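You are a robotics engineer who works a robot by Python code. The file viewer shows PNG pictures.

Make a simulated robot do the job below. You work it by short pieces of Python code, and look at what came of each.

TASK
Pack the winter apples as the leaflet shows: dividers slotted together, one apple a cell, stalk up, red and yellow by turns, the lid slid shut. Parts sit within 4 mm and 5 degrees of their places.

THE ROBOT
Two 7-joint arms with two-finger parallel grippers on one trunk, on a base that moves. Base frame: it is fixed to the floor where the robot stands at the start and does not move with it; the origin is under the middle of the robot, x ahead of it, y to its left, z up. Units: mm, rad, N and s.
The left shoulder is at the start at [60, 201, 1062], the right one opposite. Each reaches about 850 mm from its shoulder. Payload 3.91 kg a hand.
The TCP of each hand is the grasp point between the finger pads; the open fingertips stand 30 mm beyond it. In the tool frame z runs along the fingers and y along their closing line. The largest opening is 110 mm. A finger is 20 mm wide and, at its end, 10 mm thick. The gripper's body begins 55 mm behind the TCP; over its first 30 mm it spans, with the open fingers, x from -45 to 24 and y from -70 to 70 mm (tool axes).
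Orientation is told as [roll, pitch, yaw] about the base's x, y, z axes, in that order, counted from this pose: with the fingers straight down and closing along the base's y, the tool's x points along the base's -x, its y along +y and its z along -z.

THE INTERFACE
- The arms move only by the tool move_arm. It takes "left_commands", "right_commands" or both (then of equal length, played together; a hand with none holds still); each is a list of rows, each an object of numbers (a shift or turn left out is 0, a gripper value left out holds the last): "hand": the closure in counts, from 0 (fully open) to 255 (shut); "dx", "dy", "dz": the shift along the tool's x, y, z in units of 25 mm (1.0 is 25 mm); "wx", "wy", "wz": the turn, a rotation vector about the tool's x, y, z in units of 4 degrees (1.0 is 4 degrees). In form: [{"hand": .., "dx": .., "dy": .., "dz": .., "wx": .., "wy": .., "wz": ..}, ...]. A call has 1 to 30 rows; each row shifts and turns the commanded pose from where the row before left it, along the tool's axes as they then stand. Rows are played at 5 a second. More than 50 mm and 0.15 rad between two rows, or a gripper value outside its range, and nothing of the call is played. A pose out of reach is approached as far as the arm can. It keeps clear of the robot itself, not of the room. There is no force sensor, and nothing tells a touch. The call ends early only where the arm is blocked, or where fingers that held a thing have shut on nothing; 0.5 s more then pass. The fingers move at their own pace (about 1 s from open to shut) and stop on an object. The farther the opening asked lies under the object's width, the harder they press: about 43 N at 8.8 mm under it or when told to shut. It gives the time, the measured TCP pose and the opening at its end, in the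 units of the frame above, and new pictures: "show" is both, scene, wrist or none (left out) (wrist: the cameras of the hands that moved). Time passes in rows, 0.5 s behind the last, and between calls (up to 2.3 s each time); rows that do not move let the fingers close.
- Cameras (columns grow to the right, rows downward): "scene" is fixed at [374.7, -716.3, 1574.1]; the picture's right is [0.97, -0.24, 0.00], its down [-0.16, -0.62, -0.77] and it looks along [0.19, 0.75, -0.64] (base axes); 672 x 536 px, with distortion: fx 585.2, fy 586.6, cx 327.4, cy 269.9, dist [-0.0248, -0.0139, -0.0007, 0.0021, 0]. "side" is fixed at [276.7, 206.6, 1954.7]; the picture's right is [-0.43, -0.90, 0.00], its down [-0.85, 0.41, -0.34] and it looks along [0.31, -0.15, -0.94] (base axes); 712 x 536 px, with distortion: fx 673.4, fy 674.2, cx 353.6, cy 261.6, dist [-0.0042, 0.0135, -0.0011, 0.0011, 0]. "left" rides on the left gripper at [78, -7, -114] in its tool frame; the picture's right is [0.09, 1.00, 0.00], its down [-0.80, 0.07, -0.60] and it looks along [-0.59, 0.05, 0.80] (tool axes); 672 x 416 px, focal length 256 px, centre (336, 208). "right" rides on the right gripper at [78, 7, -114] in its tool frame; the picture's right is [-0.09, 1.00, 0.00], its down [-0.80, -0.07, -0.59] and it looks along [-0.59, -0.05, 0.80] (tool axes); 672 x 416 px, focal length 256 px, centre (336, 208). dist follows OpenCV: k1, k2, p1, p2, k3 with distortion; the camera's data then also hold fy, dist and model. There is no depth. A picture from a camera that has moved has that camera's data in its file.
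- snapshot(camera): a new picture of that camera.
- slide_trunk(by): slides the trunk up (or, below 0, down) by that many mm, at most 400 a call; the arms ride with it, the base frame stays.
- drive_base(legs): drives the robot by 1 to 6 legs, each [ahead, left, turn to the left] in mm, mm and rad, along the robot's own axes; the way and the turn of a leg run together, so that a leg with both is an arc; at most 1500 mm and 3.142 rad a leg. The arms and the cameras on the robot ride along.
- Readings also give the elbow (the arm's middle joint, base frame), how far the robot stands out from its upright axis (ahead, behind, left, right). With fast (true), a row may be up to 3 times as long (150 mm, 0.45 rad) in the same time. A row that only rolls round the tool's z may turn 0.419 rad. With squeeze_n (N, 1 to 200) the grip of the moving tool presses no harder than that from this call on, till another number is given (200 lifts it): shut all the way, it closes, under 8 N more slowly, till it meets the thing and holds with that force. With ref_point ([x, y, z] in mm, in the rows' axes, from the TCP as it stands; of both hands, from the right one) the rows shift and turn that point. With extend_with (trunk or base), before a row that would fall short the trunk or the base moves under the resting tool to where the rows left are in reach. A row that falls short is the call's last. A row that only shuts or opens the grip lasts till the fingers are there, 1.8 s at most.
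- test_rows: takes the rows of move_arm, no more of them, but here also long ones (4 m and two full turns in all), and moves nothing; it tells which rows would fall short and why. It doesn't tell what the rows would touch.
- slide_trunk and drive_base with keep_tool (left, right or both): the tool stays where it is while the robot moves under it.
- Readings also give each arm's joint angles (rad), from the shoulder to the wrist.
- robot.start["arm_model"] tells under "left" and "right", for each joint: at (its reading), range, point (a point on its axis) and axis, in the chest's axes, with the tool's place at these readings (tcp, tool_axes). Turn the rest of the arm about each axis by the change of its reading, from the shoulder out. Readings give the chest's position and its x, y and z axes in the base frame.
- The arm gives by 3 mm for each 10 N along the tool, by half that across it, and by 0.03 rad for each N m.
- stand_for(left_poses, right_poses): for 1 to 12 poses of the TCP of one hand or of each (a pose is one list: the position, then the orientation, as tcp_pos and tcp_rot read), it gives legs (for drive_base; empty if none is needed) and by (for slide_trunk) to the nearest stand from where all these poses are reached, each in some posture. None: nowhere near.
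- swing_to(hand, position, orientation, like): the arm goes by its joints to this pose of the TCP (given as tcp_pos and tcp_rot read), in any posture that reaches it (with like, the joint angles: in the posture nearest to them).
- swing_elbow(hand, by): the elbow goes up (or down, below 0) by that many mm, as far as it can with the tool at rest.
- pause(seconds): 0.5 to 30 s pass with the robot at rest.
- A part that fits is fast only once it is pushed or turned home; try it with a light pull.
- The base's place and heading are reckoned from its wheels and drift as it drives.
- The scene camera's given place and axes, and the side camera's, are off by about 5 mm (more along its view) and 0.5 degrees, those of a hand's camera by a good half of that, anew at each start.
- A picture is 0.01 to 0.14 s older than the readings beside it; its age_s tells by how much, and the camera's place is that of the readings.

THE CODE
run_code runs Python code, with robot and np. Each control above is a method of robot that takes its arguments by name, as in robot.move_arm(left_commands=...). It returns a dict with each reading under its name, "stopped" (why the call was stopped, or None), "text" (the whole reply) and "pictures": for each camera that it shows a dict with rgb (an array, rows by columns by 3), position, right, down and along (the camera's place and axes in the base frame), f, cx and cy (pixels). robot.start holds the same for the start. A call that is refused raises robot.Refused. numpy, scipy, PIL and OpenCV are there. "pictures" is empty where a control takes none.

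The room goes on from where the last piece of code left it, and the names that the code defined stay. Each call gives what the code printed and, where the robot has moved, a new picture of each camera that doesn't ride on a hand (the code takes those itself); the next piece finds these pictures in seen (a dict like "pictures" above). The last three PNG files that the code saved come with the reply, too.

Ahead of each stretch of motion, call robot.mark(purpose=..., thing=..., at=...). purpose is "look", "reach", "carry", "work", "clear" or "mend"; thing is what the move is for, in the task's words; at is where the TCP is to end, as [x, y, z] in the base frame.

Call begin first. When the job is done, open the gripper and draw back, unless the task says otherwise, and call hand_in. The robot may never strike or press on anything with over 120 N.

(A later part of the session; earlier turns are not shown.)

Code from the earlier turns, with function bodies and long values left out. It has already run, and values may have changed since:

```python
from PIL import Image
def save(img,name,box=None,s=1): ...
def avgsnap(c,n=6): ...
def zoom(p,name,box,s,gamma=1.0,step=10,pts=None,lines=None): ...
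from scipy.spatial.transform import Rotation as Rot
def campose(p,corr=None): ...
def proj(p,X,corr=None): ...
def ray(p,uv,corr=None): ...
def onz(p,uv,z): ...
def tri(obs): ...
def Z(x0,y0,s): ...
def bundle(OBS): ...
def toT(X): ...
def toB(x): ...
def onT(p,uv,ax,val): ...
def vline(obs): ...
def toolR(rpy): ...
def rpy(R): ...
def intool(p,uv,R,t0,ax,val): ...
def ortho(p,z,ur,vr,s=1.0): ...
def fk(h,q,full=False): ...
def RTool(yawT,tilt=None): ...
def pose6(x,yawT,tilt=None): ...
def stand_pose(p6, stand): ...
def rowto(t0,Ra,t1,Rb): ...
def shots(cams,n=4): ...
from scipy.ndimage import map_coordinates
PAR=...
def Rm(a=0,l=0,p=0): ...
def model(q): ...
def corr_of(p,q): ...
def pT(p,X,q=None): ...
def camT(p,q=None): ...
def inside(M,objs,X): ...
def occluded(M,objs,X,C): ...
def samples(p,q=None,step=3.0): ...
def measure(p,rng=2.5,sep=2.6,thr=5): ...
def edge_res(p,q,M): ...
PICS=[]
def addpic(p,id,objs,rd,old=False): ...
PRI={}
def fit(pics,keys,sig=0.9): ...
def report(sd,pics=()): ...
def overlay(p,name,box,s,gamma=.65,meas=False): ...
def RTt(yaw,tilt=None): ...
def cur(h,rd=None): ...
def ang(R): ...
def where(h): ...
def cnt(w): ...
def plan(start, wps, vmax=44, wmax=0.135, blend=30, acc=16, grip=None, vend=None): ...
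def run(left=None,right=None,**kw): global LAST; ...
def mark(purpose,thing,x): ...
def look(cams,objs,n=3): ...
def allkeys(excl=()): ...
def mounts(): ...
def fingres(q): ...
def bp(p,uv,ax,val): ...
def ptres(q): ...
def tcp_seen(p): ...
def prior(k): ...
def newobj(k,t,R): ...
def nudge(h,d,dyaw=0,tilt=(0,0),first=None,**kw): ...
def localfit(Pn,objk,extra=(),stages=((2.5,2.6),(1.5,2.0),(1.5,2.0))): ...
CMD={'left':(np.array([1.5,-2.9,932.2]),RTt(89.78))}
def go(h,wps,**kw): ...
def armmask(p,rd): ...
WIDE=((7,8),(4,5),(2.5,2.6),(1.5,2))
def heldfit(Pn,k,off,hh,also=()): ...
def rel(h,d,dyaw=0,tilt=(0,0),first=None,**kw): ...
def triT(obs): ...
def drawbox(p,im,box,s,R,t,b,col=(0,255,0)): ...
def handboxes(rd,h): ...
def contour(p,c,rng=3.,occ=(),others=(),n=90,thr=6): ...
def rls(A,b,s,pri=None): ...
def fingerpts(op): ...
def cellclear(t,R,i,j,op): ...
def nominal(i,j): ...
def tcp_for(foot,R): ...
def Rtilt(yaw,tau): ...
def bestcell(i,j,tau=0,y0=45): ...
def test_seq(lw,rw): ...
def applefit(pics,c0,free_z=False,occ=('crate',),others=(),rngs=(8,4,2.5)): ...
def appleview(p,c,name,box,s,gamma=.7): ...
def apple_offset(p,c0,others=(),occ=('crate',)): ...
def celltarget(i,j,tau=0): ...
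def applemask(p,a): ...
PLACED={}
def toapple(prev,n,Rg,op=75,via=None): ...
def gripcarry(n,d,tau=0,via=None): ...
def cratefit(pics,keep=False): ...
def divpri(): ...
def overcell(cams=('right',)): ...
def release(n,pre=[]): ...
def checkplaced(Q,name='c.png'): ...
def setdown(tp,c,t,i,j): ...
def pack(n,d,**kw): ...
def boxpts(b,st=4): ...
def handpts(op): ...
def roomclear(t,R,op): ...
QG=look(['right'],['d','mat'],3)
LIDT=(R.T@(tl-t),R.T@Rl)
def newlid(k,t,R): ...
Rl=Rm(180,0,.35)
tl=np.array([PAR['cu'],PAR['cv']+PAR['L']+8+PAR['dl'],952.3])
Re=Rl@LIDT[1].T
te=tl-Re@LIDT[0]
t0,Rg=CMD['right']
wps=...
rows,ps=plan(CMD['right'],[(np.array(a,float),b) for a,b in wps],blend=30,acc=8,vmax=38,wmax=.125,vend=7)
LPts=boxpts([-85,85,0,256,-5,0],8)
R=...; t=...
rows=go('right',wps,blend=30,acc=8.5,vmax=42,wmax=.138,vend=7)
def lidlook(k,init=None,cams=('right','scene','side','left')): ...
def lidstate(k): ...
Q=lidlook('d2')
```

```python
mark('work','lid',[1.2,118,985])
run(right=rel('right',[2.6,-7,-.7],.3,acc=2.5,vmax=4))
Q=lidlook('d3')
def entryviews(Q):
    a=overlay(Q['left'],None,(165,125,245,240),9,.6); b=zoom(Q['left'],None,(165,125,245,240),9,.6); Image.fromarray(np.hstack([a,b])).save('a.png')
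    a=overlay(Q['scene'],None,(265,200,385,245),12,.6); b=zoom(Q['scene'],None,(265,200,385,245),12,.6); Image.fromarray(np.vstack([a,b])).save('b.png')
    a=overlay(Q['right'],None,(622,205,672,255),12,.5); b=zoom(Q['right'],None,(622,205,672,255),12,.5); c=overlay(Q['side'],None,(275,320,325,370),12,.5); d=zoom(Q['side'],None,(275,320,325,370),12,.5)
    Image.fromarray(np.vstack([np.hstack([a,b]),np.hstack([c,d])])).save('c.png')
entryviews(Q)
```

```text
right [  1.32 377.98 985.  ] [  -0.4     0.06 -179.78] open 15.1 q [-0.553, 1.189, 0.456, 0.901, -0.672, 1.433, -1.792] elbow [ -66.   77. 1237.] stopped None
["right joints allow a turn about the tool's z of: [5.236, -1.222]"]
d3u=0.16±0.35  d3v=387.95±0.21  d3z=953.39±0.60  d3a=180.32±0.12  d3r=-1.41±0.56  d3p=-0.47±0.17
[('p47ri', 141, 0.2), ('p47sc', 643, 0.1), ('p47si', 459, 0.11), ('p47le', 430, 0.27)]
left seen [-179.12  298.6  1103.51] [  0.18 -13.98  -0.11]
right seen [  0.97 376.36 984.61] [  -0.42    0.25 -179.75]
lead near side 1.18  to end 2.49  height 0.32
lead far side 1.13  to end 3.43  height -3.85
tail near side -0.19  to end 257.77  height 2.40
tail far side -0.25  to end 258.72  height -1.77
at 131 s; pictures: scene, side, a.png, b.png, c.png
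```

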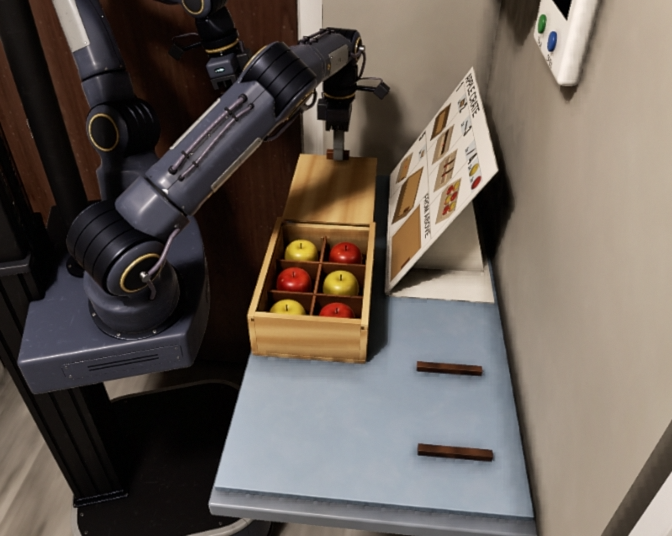

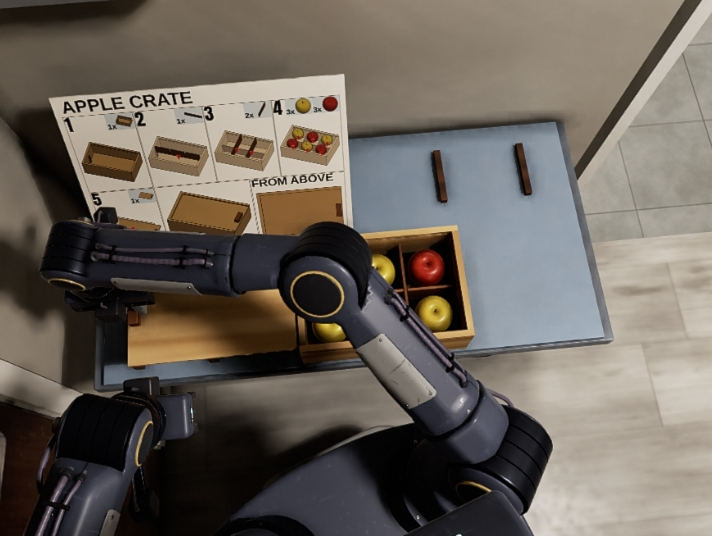

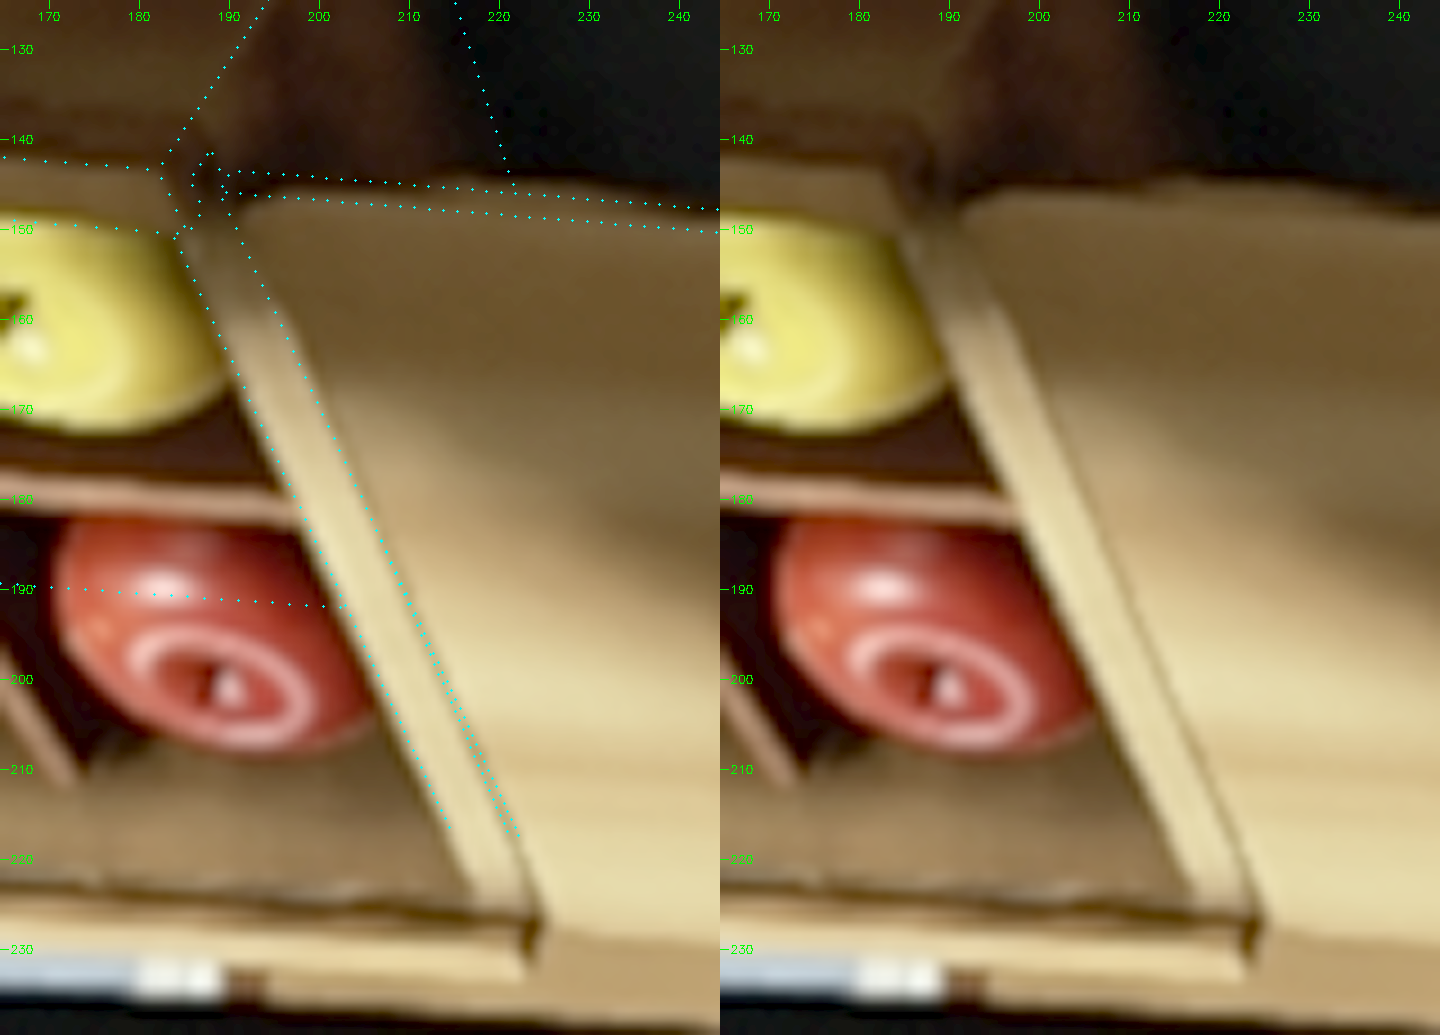

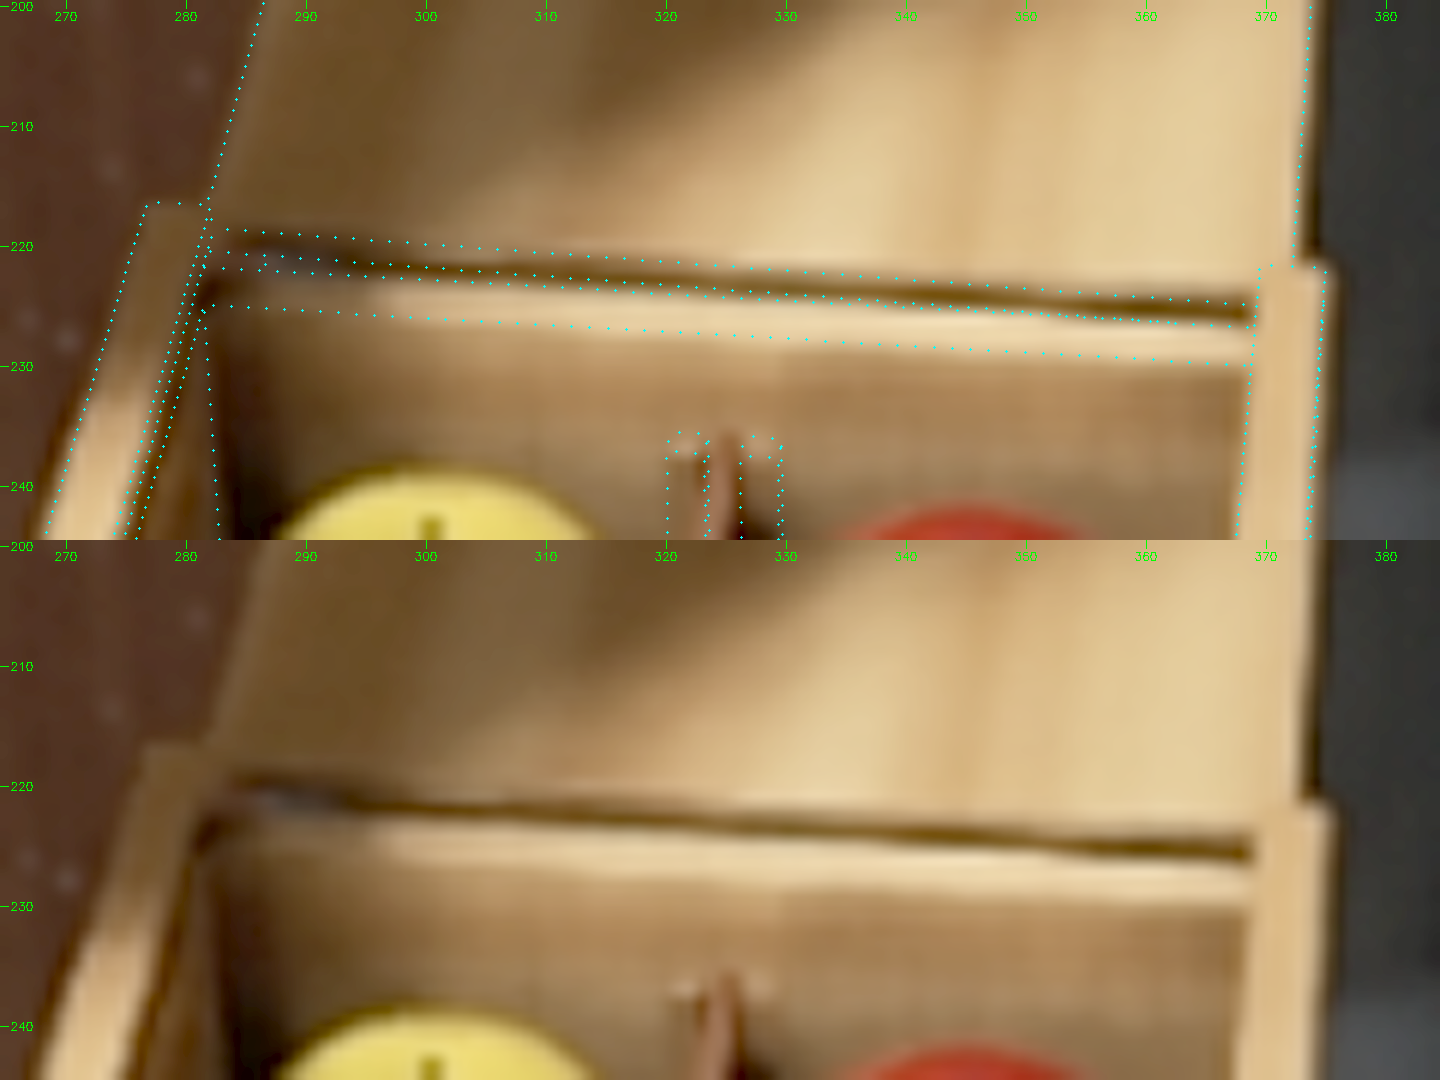

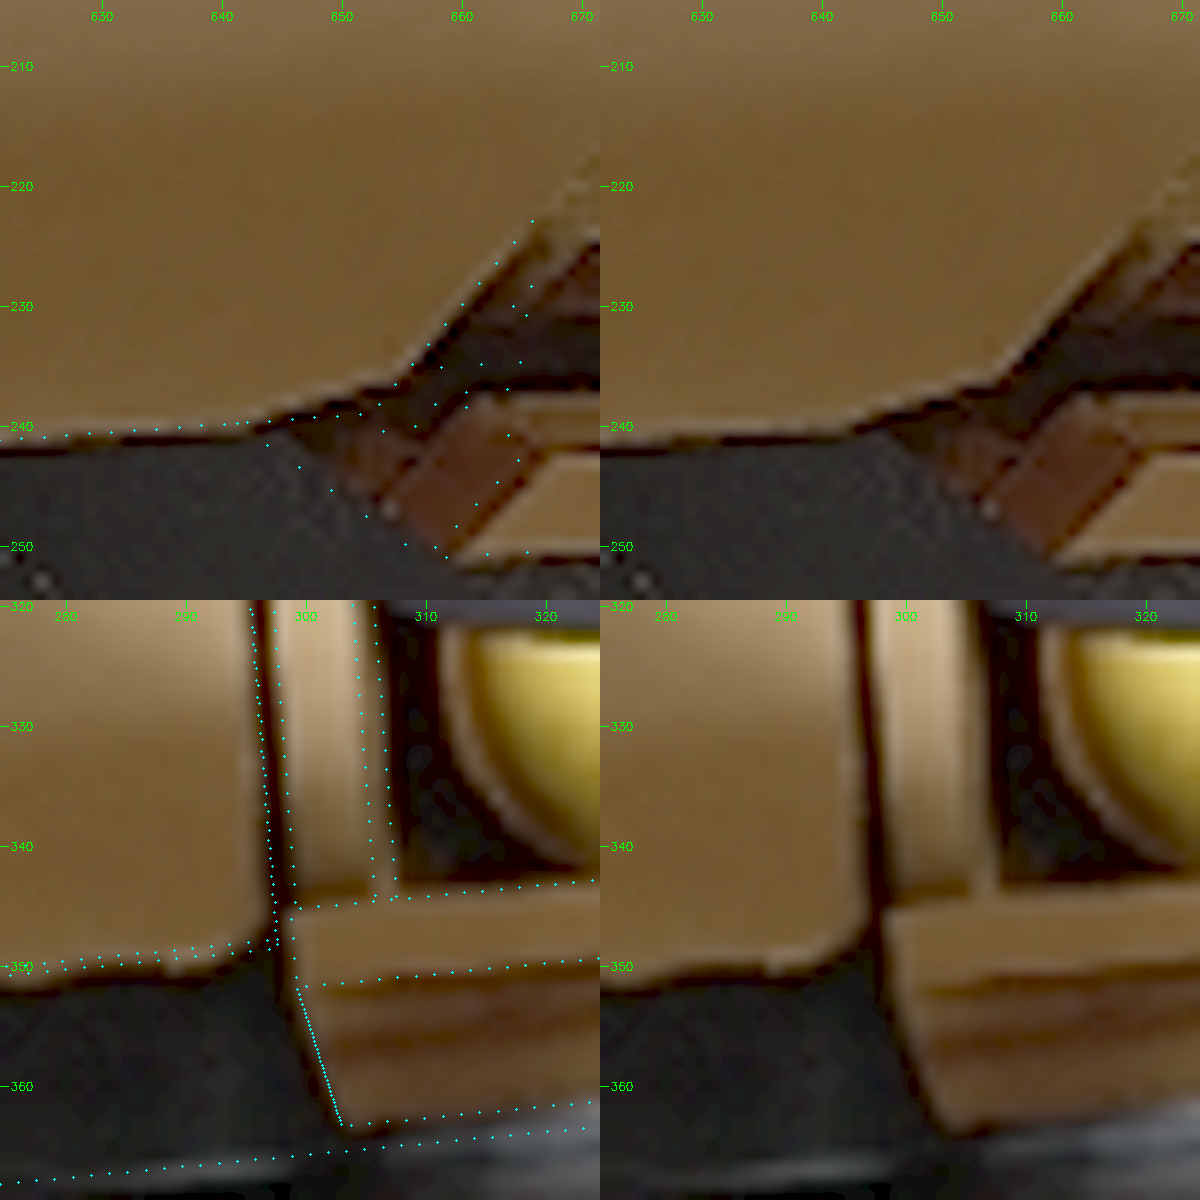

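```python
byid={p['id']:p for p in PICS}
ve=PAR['cv']+PAR['L']
for pid in('p38sc','p46sc','p47sc'):
    p=byid[pid]; print(pid)
    for u0,u1 in((-70,-50),(-40,-15),(0,25),(45,72)):
        uv=pT(p,[[u,ve,PAR['zl']] for u in np.linspace(u0,u1,30)]); ds=np.arange(-8,3.1,.5)
        print('  ',u0,' '.join(f"{map_coordinates(p['rgb'][...,0].astype(float),[uv[:,1]+d,uv[:,0]],order=3).mean():4.0f}" for d in ds))
print('      ',' '.join(f'{d:4.1f}' for d in ds))
X=np.array([0,ve,950.]); print('px per mm v,z',(pT(p,X+[0,1,0])-pT(p,X)),(pT(p,X+[0,0,1])-pT(p,X)))
Qr=shots(['right'],10)['right']
ims=[zoom(np.clip(x['rgb'].astype(float)*k,0,255).astype(np.uint8),None,(632,215,672,260),14,.55,5) for x,k in((byid['p44ri'],2),(byid['p46ri'],3),(Qr,3))]
Image.fromarray(np.hstack(ims)).save('a.png')
p=byid['p47ri']; cu=PAR['cu']
for nm,X in dict(outer_top=[cu-91,ve,PAR['zt']],inner_top=[cu-81,ve,PAR['zt']],inner_g=[cu-81,ve,PAR['zg']],groove_top=[cu-85.5,ve,PAR['zg']],groove_bot=[cu-85.5,ve,PAR['zl']],inner_bot=[cu-81,ve,PAR['zl']]).items(): print(nm,pT(p,X))
X=np.array([cu-83,ve,953.]); print([pT(p,X+e)-pT(p,X) for e in np.eye(3)])
p=byid['p47le']; print([pT(p,X+e)-pT(p,X) for e in np.eye(3)])
```

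```text
p38sc
   -70  106  109  112  115  115  114  115  117  118  119  121  123  123  126  133  146  168  191  207  217  223  223  207
   -40   89   97  104  107  109  110  111  112  115  119  121  123  125  128  136  150  172  194  209  218  225  226  213
   0   62   74   88   97  101  102  103  104  106  110  114  117  119  121  127  142  164  184  197  203  205  202  191
   45   78   77   77   78   81   88   97  106  111  112  113  113  114  116  120  126  133  139  145  148  149  143  128
p46sc
   -70   63   64   64   63   58   51   44   38   34   31   29   27   26   29   36   50   72   94  111  121  126  127  122
   -40  123  126  129  129  124  115  104   87   65   41   22    9    6   16   42   81  128  171  199  211  216  216  208
   0  207  208  210  210  201  184  166  149  124   89   53   23    8   17   49   97  151  194  217  224  224  219  210
   45  210  210  212  215  210  187  152  121   97   73   48   26   13   16   41   86  143  194  220  223  220  215  200
p47sc
   -70   60   60   61   61   61   62   63   63   60   54   47   42   37   34   33   39   53   71   84   92   96   97   96
   -40  117  122  125  127  129  130  132  135  137  132  120  106   90   72   66   83  121  162  189  200  204  205  198
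   0  206  207  208  209  209  210  211  214  214  204  180  151  123   97   84  103  149  193  216  222  221  217  208
   45  209  209  209  210  210  210  212  212  206  191  171  148  118   86   72   93  143  194  221  223  219  213  199
       -8.0 -7.5 -7.0 -6.5 -6.0 -5.5 -5.0 -4.5 -4.0 -3.5 -3.0 -2.5 -2.0 -1.5 -1.0 -0.5  0.0  0.5  1.0  1.5  2.0  2.5  3.0
px per mm v,z [ 0.06 -0.31] [-0.   -0.45]
outer_top [656.96 251.06]
inner_top [665.61 241.9 ]
inner_g [658.67 237.25]
groove_top [654.89 241.41]
groove_bot [646.76 235.8 ]
inner_bot [650.34 231.67]
[array([ 0.84, -0.93]), array([-1.32,  0.08]), array([1.29, 0.87])]
[array([0.31, 0.71]), array([0.89, 0.07]), array([-0.34,  0.54])]
at 131 s; pictures: a.png
```

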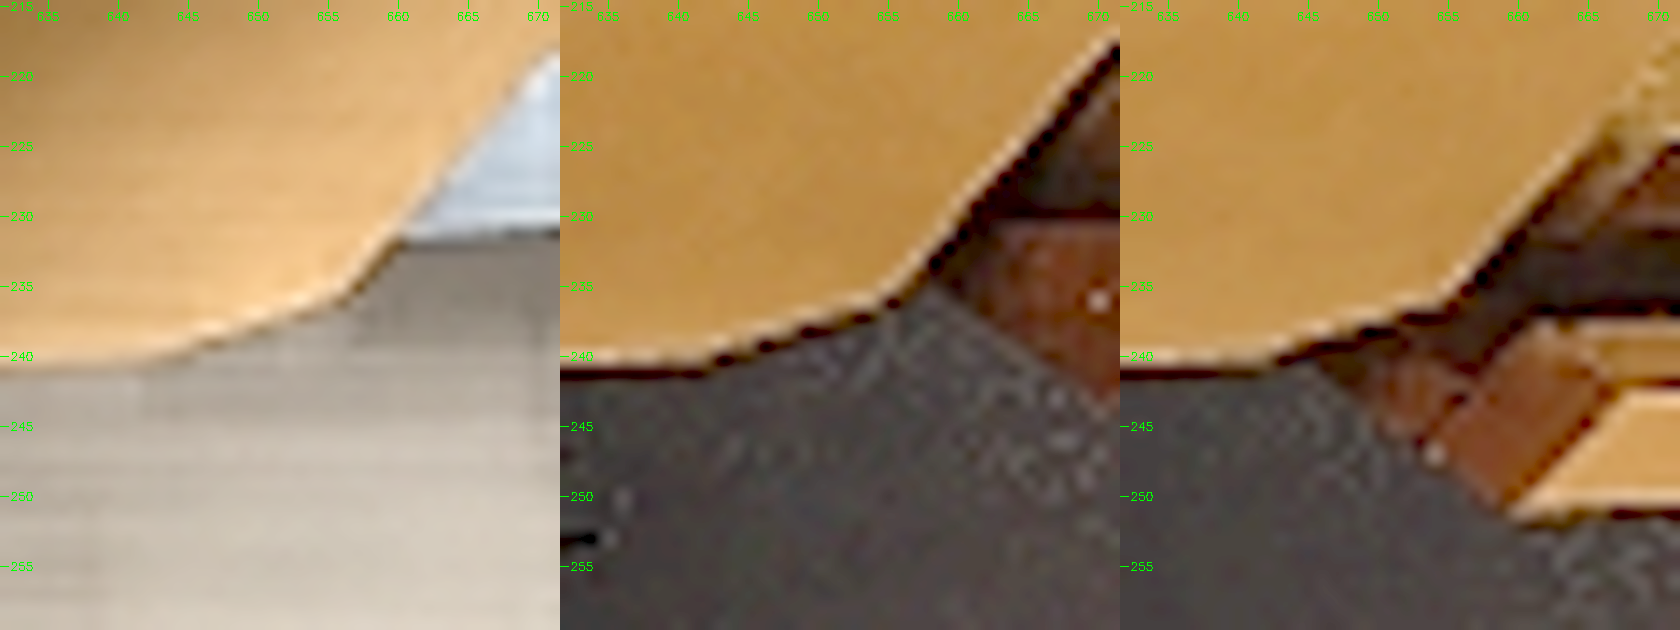

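```python
def lidlook(k,cams=('right','scene','side','left')):
    t,R=cur('right'); newlid(k,t+R@LIDT[0],R@LIDT[1]@Rm(0,0,-.2))
    PRI.update({k+'r':(PAR[k+'r'],.12),k+'p':(PAR[k+'p'],.15)})
    Q=look(list(cams),['crate',k,'mat'],6)
    for p in Q.values(): p['mask']=armmask(p,p['rd'])+[applemask(p,a) for a in PLACED.values() if p['cam']=='right']
    localfit(Q,[k],stages=WIDE); lidstate(k)
    return Q
def sceneprof(p,v=None):
    ds=np.arange(-6,5.1,.5); v=ve if v is None else v
    for u0,u1 in((-70,-50),(-40,-15),(0,25),(45,72)):
        uv=pT(p,[[u,v,PAR['zl']] for u in np.linspace(u0,u1,30)])
        print('%4d'%u0,' '.join(f"{map_coordinates(p['rgb'][...,0].astype(float),[uv[:,1]+d,uv[:,0]],order=3).mean():4.0f}" for d in ds))
    print('    ',' '.join(f'{d:4.1f}' for d in ds))
run(right=rel('right',[-.2,-1.6,.8]))
Q=lidlook('d4'); sceneprof(Q['scene']); entryviews(Q)
```

```text
right [  1.84 373.37 985.5 ] [  -0.52    0.06 -179.78] open 15.1 q [-0.546, 1.173, 0.456, 0.929, -0.672, 1.424, -1.787] elbow [ -68.   71. 1238.] stopped None
["right joints allow a turn about the tool's z of: [5.236, -1.222]"]
d4u=-0.72±0.28  d4v=384.38±0.20  d4z=951.73±0.38  d4a=180.33±0.09  d4r=-0.19±0.12  d4p=0.24±0.10
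[('p48ri', 146, 0.25), ('p48sc', 670, 0.11), ('p48si', 477, 0.12), ('p48le', 456, 0.22)]
left seen [-179.03  298.19 1103.67] [  0.2  -13.98  -0.12]
right seen [  0.63 372.79 984.2 ] [  -0.49    0.21 -179.76]
lead near side 0.38  to end -1.11  height 0.01
lead far side 0.37  to end -0.17  height -0.55
tail near side -1.05  to end 254.18  height -1.07
tail far side -1.05  to end 255.12  height -1.62
 -70   62   62   63   63   64   65   63   56   45   35   33   36   43   52   59   64   68   72   79   83   82   80   77
 -40  127  131  134  136  138  141  146  145  132  113  102  106  123  143  159  168  173  177  180  175  166  159  155
   0  209  209  210  210  211  213  212  207  194  175  160  159  175  194  205  210  210  207  201  189  174  161  154
  45  210  210  210  210  212  214  211  197  172  148  132  131  151  182  201  205  203  200  190  172  156  146  140
     -6.0 -5.5 -5.0 -4.5 -4.0 -3.5 -3.0 -2.5 -2.0 -1.5 -1.0 -0.5  0.0  0.5  1.0  1.5  2.0  2.5  3.0  3.5  4.0  4.5  5.0
at 132 s; pictures: scene, side, a.png, b.png, c.png
```

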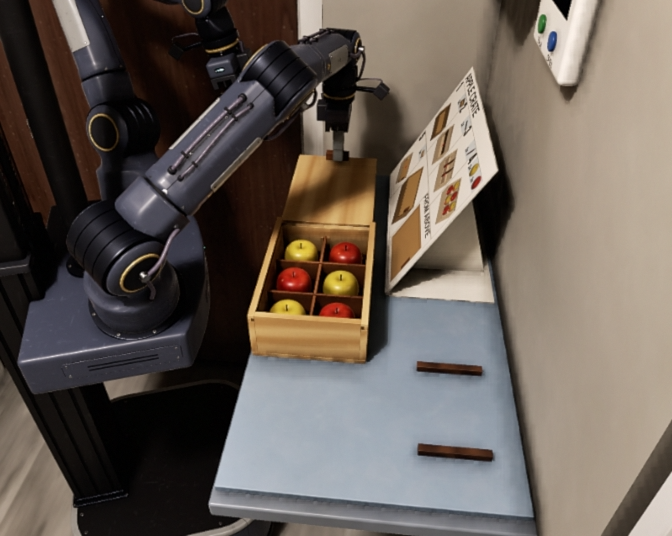

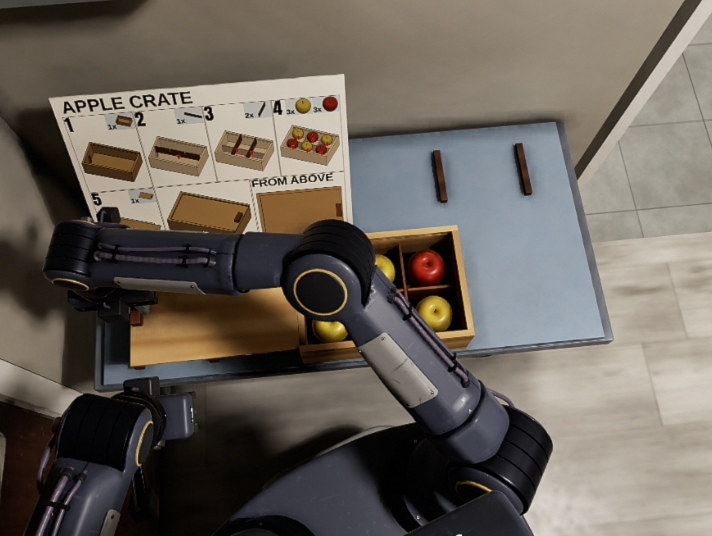

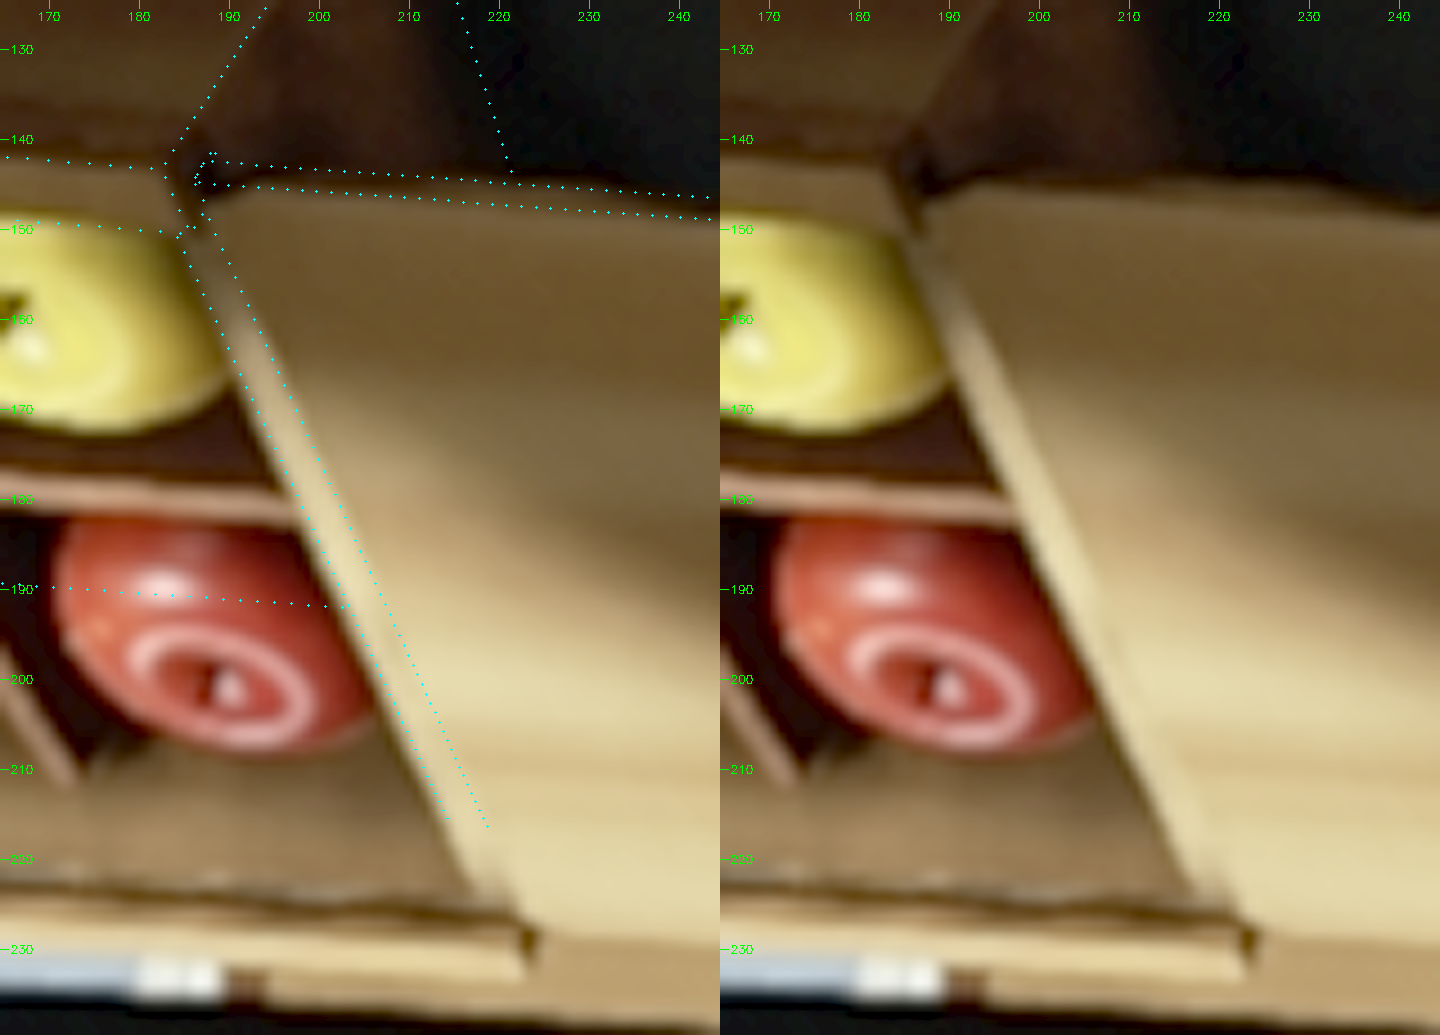

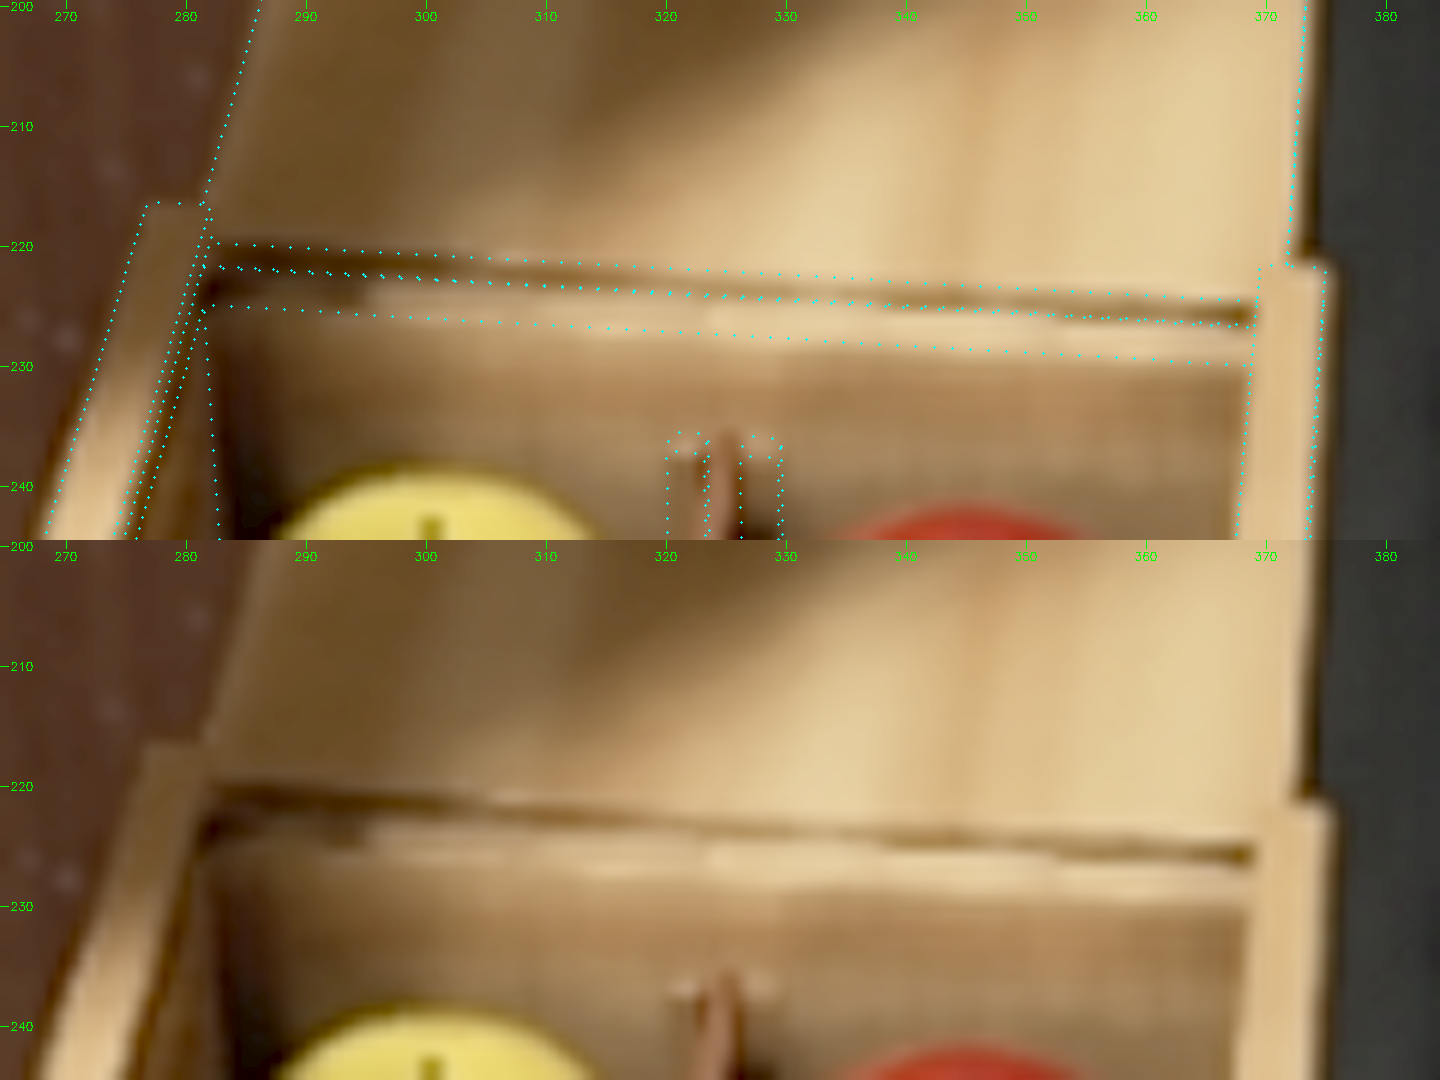

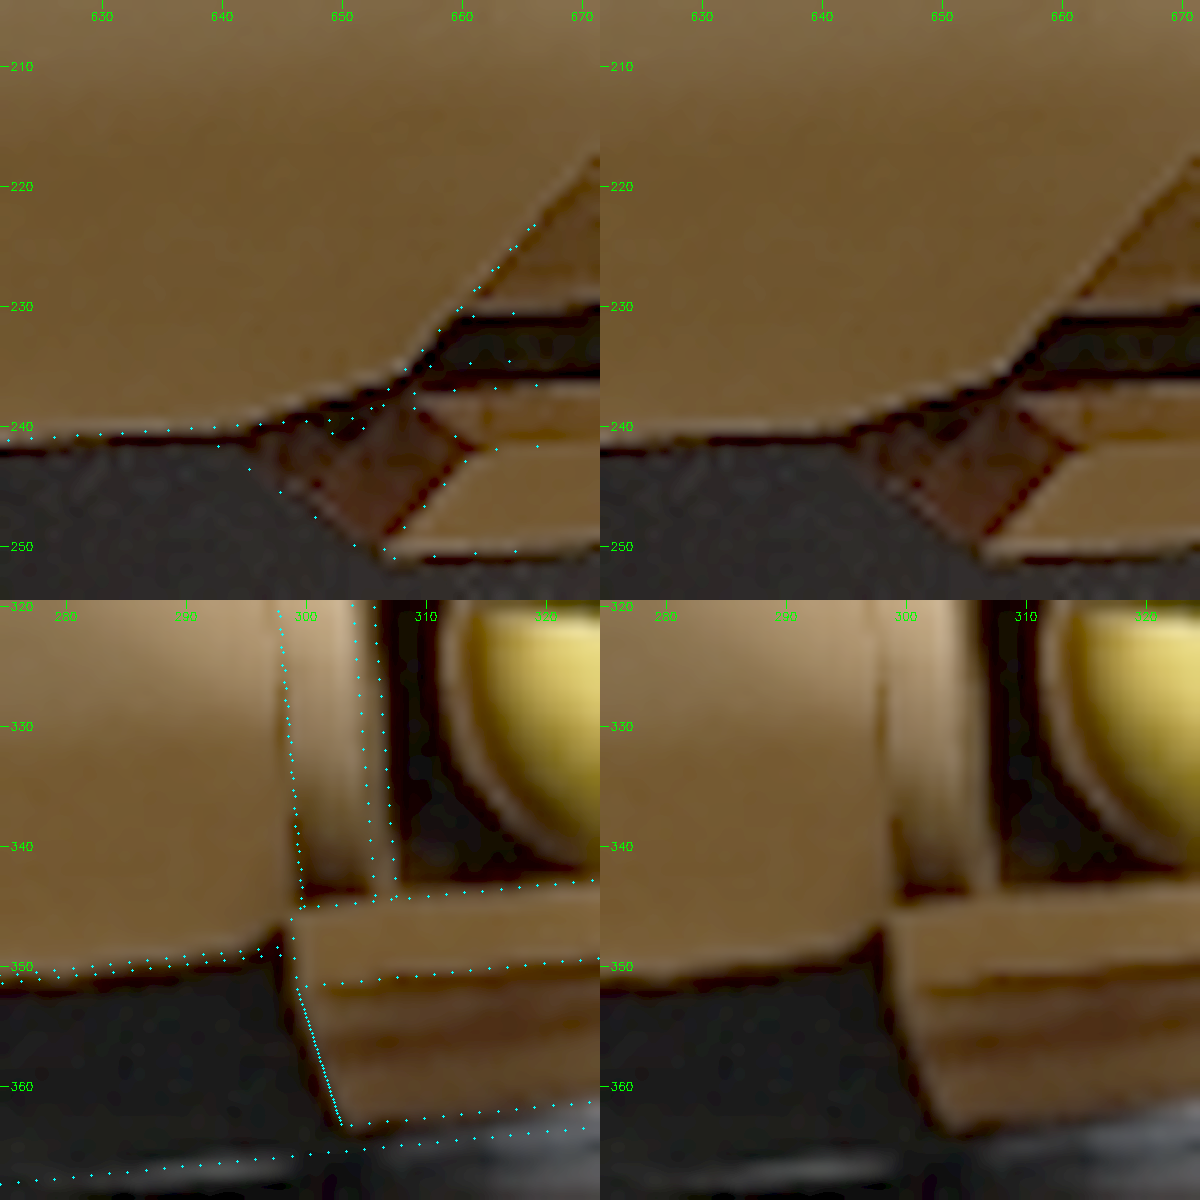

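```python
import inspect
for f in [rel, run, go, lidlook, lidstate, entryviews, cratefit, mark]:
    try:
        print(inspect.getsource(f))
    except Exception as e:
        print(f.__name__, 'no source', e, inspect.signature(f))
print(CMD['right'], cur('right'))
print(PAR)
```

```text
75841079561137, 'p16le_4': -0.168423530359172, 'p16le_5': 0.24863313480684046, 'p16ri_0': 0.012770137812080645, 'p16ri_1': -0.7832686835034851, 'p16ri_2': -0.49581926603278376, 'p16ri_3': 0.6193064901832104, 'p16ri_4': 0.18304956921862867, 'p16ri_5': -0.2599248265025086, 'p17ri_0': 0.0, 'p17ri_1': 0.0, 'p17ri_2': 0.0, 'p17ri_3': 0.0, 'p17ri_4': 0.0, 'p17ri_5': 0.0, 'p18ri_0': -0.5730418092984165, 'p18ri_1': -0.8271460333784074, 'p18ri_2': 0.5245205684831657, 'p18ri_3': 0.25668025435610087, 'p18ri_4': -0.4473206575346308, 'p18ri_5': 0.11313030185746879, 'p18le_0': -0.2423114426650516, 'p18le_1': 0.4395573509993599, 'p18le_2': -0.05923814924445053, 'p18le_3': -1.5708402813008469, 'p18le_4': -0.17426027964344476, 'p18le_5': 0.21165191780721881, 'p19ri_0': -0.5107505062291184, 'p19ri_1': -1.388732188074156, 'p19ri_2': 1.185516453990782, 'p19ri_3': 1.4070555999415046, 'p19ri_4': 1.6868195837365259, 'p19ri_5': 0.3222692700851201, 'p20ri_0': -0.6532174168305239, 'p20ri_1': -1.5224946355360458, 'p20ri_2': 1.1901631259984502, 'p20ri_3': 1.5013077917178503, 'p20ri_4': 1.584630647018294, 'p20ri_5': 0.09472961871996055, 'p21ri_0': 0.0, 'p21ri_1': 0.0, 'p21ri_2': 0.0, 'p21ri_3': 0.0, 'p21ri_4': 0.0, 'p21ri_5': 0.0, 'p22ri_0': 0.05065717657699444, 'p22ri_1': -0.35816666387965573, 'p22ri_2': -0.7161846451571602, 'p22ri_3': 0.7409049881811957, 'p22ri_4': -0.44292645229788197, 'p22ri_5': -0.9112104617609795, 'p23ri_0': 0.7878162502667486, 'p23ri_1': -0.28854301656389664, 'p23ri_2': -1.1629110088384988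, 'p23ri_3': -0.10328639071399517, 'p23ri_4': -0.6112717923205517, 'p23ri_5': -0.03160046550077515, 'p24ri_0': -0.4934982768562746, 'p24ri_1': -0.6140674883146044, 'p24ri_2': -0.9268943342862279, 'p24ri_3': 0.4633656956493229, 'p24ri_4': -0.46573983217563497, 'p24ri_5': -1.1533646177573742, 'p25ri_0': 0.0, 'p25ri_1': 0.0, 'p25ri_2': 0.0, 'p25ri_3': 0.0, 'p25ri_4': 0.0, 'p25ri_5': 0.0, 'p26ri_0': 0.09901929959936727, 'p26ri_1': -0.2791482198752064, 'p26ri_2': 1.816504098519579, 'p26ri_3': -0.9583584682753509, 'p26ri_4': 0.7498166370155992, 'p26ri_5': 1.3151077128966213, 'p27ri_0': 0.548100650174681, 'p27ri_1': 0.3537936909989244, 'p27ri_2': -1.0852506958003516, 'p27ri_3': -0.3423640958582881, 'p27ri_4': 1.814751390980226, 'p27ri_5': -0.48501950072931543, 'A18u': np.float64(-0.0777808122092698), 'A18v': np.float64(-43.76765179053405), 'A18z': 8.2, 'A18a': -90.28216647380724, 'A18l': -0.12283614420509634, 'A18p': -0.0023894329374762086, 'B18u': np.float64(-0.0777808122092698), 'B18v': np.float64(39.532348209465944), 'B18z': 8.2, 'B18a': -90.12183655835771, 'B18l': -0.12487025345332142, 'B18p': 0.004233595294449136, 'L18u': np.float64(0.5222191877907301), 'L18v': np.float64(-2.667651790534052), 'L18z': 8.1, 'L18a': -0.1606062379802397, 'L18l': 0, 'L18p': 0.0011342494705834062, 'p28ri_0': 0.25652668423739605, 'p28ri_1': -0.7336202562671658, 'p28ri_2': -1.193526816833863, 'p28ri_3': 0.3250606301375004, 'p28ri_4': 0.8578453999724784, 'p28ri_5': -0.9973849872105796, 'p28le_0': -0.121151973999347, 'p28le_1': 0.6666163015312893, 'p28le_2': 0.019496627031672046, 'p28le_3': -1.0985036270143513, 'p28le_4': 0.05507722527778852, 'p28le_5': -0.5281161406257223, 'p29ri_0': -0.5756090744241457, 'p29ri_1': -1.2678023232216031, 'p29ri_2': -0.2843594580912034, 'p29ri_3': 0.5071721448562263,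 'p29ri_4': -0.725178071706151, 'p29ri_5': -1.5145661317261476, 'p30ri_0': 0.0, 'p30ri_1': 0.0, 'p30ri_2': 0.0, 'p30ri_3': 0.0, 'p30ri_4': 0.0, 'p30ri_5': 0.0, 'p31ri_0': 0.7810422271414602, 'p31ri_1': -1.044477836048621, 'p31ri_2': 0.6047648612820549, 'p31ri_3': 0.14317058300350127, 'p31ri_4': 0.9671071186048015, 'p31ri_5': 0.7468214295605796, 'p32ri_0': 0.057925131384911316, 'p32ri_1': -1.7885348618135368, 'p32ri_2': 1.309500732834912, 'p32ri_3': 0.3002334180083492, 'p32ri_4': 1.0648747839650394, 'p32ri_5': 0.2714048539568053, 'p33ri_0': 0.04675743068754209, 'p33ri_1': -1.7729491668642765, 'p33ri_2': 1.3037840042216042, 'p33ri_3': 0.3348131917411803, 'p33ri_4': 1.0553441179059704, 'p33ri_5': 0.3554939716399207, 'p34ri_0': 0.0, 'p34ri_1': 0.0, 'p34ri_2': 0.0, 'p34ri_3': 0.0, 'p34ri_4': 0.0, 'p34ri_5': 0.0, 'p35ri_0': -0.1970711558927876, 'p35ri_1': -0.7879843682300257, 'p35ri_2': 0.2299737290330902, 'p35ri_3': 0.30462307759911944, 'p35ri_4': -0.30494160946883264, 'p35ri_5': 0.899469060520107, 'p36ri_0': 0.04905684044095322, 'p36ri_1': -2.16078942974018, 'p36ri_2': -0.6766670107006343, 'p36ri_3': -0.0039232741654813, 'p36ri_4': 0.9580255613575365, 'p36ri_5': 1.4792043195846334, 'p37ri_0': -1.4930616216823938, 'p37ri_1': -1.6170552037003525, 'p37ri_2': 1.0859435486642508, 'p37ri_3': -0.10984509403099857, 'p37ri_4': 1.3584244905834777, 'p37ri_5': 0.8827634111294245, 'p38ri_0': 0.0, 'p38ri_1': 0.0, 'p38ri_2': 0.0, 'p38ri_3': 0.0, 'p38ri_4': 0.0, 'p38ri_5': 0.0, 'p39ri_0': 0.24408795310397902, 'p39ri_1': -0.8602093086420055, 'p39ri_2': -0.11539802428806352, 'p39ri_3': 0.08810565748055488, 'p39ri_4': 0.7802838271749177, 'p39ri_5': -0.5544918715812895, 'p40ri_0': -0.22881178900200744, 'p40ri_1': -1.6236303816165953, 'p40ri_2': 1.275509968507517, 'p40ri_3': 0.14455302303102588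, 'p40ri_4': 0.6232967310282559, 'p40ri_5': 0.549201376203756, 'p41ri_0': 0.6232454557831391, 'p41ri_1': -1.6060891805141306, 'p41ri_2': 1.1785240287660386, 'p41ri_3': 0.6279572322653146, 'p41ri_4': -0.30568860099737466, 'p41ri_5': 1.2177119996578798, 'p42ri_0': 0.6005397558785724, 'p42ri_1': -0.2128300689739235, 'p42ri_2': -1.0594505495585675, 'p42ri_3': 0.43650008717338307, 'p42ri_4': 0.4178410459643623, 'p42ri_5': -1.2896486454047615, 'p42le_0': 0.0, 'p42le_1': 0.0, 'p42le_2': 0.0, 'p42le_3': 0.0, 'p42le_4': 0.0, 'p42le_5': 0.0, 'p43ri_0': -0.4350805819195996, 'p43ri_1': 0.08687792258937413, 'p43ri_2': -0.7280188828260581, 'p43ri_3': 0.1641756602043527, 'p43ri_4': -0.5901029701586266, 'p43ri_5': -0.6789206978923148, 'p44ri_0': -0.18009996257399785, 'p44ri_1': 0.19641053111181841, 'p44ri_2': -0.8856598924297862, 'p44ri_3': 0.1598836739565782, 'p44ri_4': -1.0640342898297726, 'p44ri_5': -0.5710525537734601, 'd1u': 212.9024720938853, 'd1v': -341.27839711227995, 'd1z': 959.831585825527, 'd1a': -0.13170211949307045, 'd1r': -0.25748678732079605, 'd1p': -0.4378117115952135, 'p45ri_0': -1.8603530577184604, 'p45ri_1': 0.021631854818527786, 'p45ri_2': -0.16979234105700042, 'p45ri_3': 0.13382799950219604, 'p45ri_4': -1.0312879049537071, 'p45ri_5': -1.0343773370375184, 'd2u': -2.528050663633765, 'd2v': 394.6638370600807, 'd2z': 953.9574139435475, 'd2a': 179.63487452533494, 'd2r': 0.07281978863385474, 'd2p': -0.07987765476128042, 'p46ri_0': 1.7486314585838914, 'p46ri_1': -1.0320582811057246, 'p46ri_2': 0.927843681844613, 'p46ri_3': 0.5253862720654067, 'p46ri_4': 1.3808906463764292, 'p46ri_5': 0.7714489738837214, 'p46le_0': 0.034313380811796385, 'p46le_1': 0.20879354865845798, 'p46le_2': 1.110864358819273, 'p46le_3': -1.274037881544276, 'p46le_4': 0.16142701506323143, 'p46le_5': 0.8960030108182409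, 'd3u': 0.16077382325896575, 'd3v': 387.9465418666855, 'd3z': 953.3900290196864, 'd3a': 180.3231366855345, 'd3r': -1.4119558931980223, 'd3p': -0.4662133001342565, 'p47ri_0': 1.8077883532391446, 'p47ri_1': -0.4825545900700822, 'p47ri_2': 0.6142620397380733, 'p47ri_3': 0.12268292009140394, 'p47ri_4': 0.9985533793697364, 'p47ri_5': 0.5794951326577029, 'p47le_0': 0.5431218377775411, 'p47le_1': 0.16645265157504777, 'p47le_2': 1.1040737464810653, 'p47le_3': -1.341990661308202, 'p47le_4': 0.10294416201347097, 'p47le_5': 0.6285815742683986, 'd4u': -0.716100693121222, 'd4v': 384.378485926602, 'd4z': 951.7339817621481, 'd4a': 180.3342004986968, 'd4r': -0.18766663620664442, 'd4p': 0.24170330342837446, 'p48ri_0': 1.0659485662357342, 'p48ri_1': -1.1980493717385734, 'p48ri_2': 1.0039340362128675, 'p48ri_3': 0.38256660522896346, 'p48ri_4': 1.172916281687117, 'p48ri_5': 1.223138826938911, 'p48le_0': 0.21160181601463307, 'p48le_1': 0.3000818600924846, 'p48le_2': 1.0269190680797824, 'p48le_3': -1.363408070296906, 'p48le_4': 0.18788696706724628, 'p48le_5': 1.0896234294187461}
at 132 s; pictures: none, as the robot has not moved
```

```python
print(CMD['right'], cur('right'))
lidstate('d4')
entryviews(Q)
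```

```text
(array([  3.58, 373.06, 985.55]), array([[ 1.  ,  0.  ,  0.  ],
       [ 0.  , -1.  , -0.01],
       [ 0.  ,  0.01, -1.  ]])) (array([  1.84, 373.37, 985.5 ]), array([[ 1.  ,  0.  , -0.  ],
       [ 0.  , -1.  , -0.01],
       [-0.  ,  0.01, -1.  ]]))
lead near side 0.38  to end -1.11  height 0.01
lead far side 0.37  to end -0.17  height -0.55
tail near side -1.05  to end 254.18  height -1.07
tail far side -1.05  to end 255.12  height -1.62
at 132 s; pictures: a.png, b.png, c.png
```

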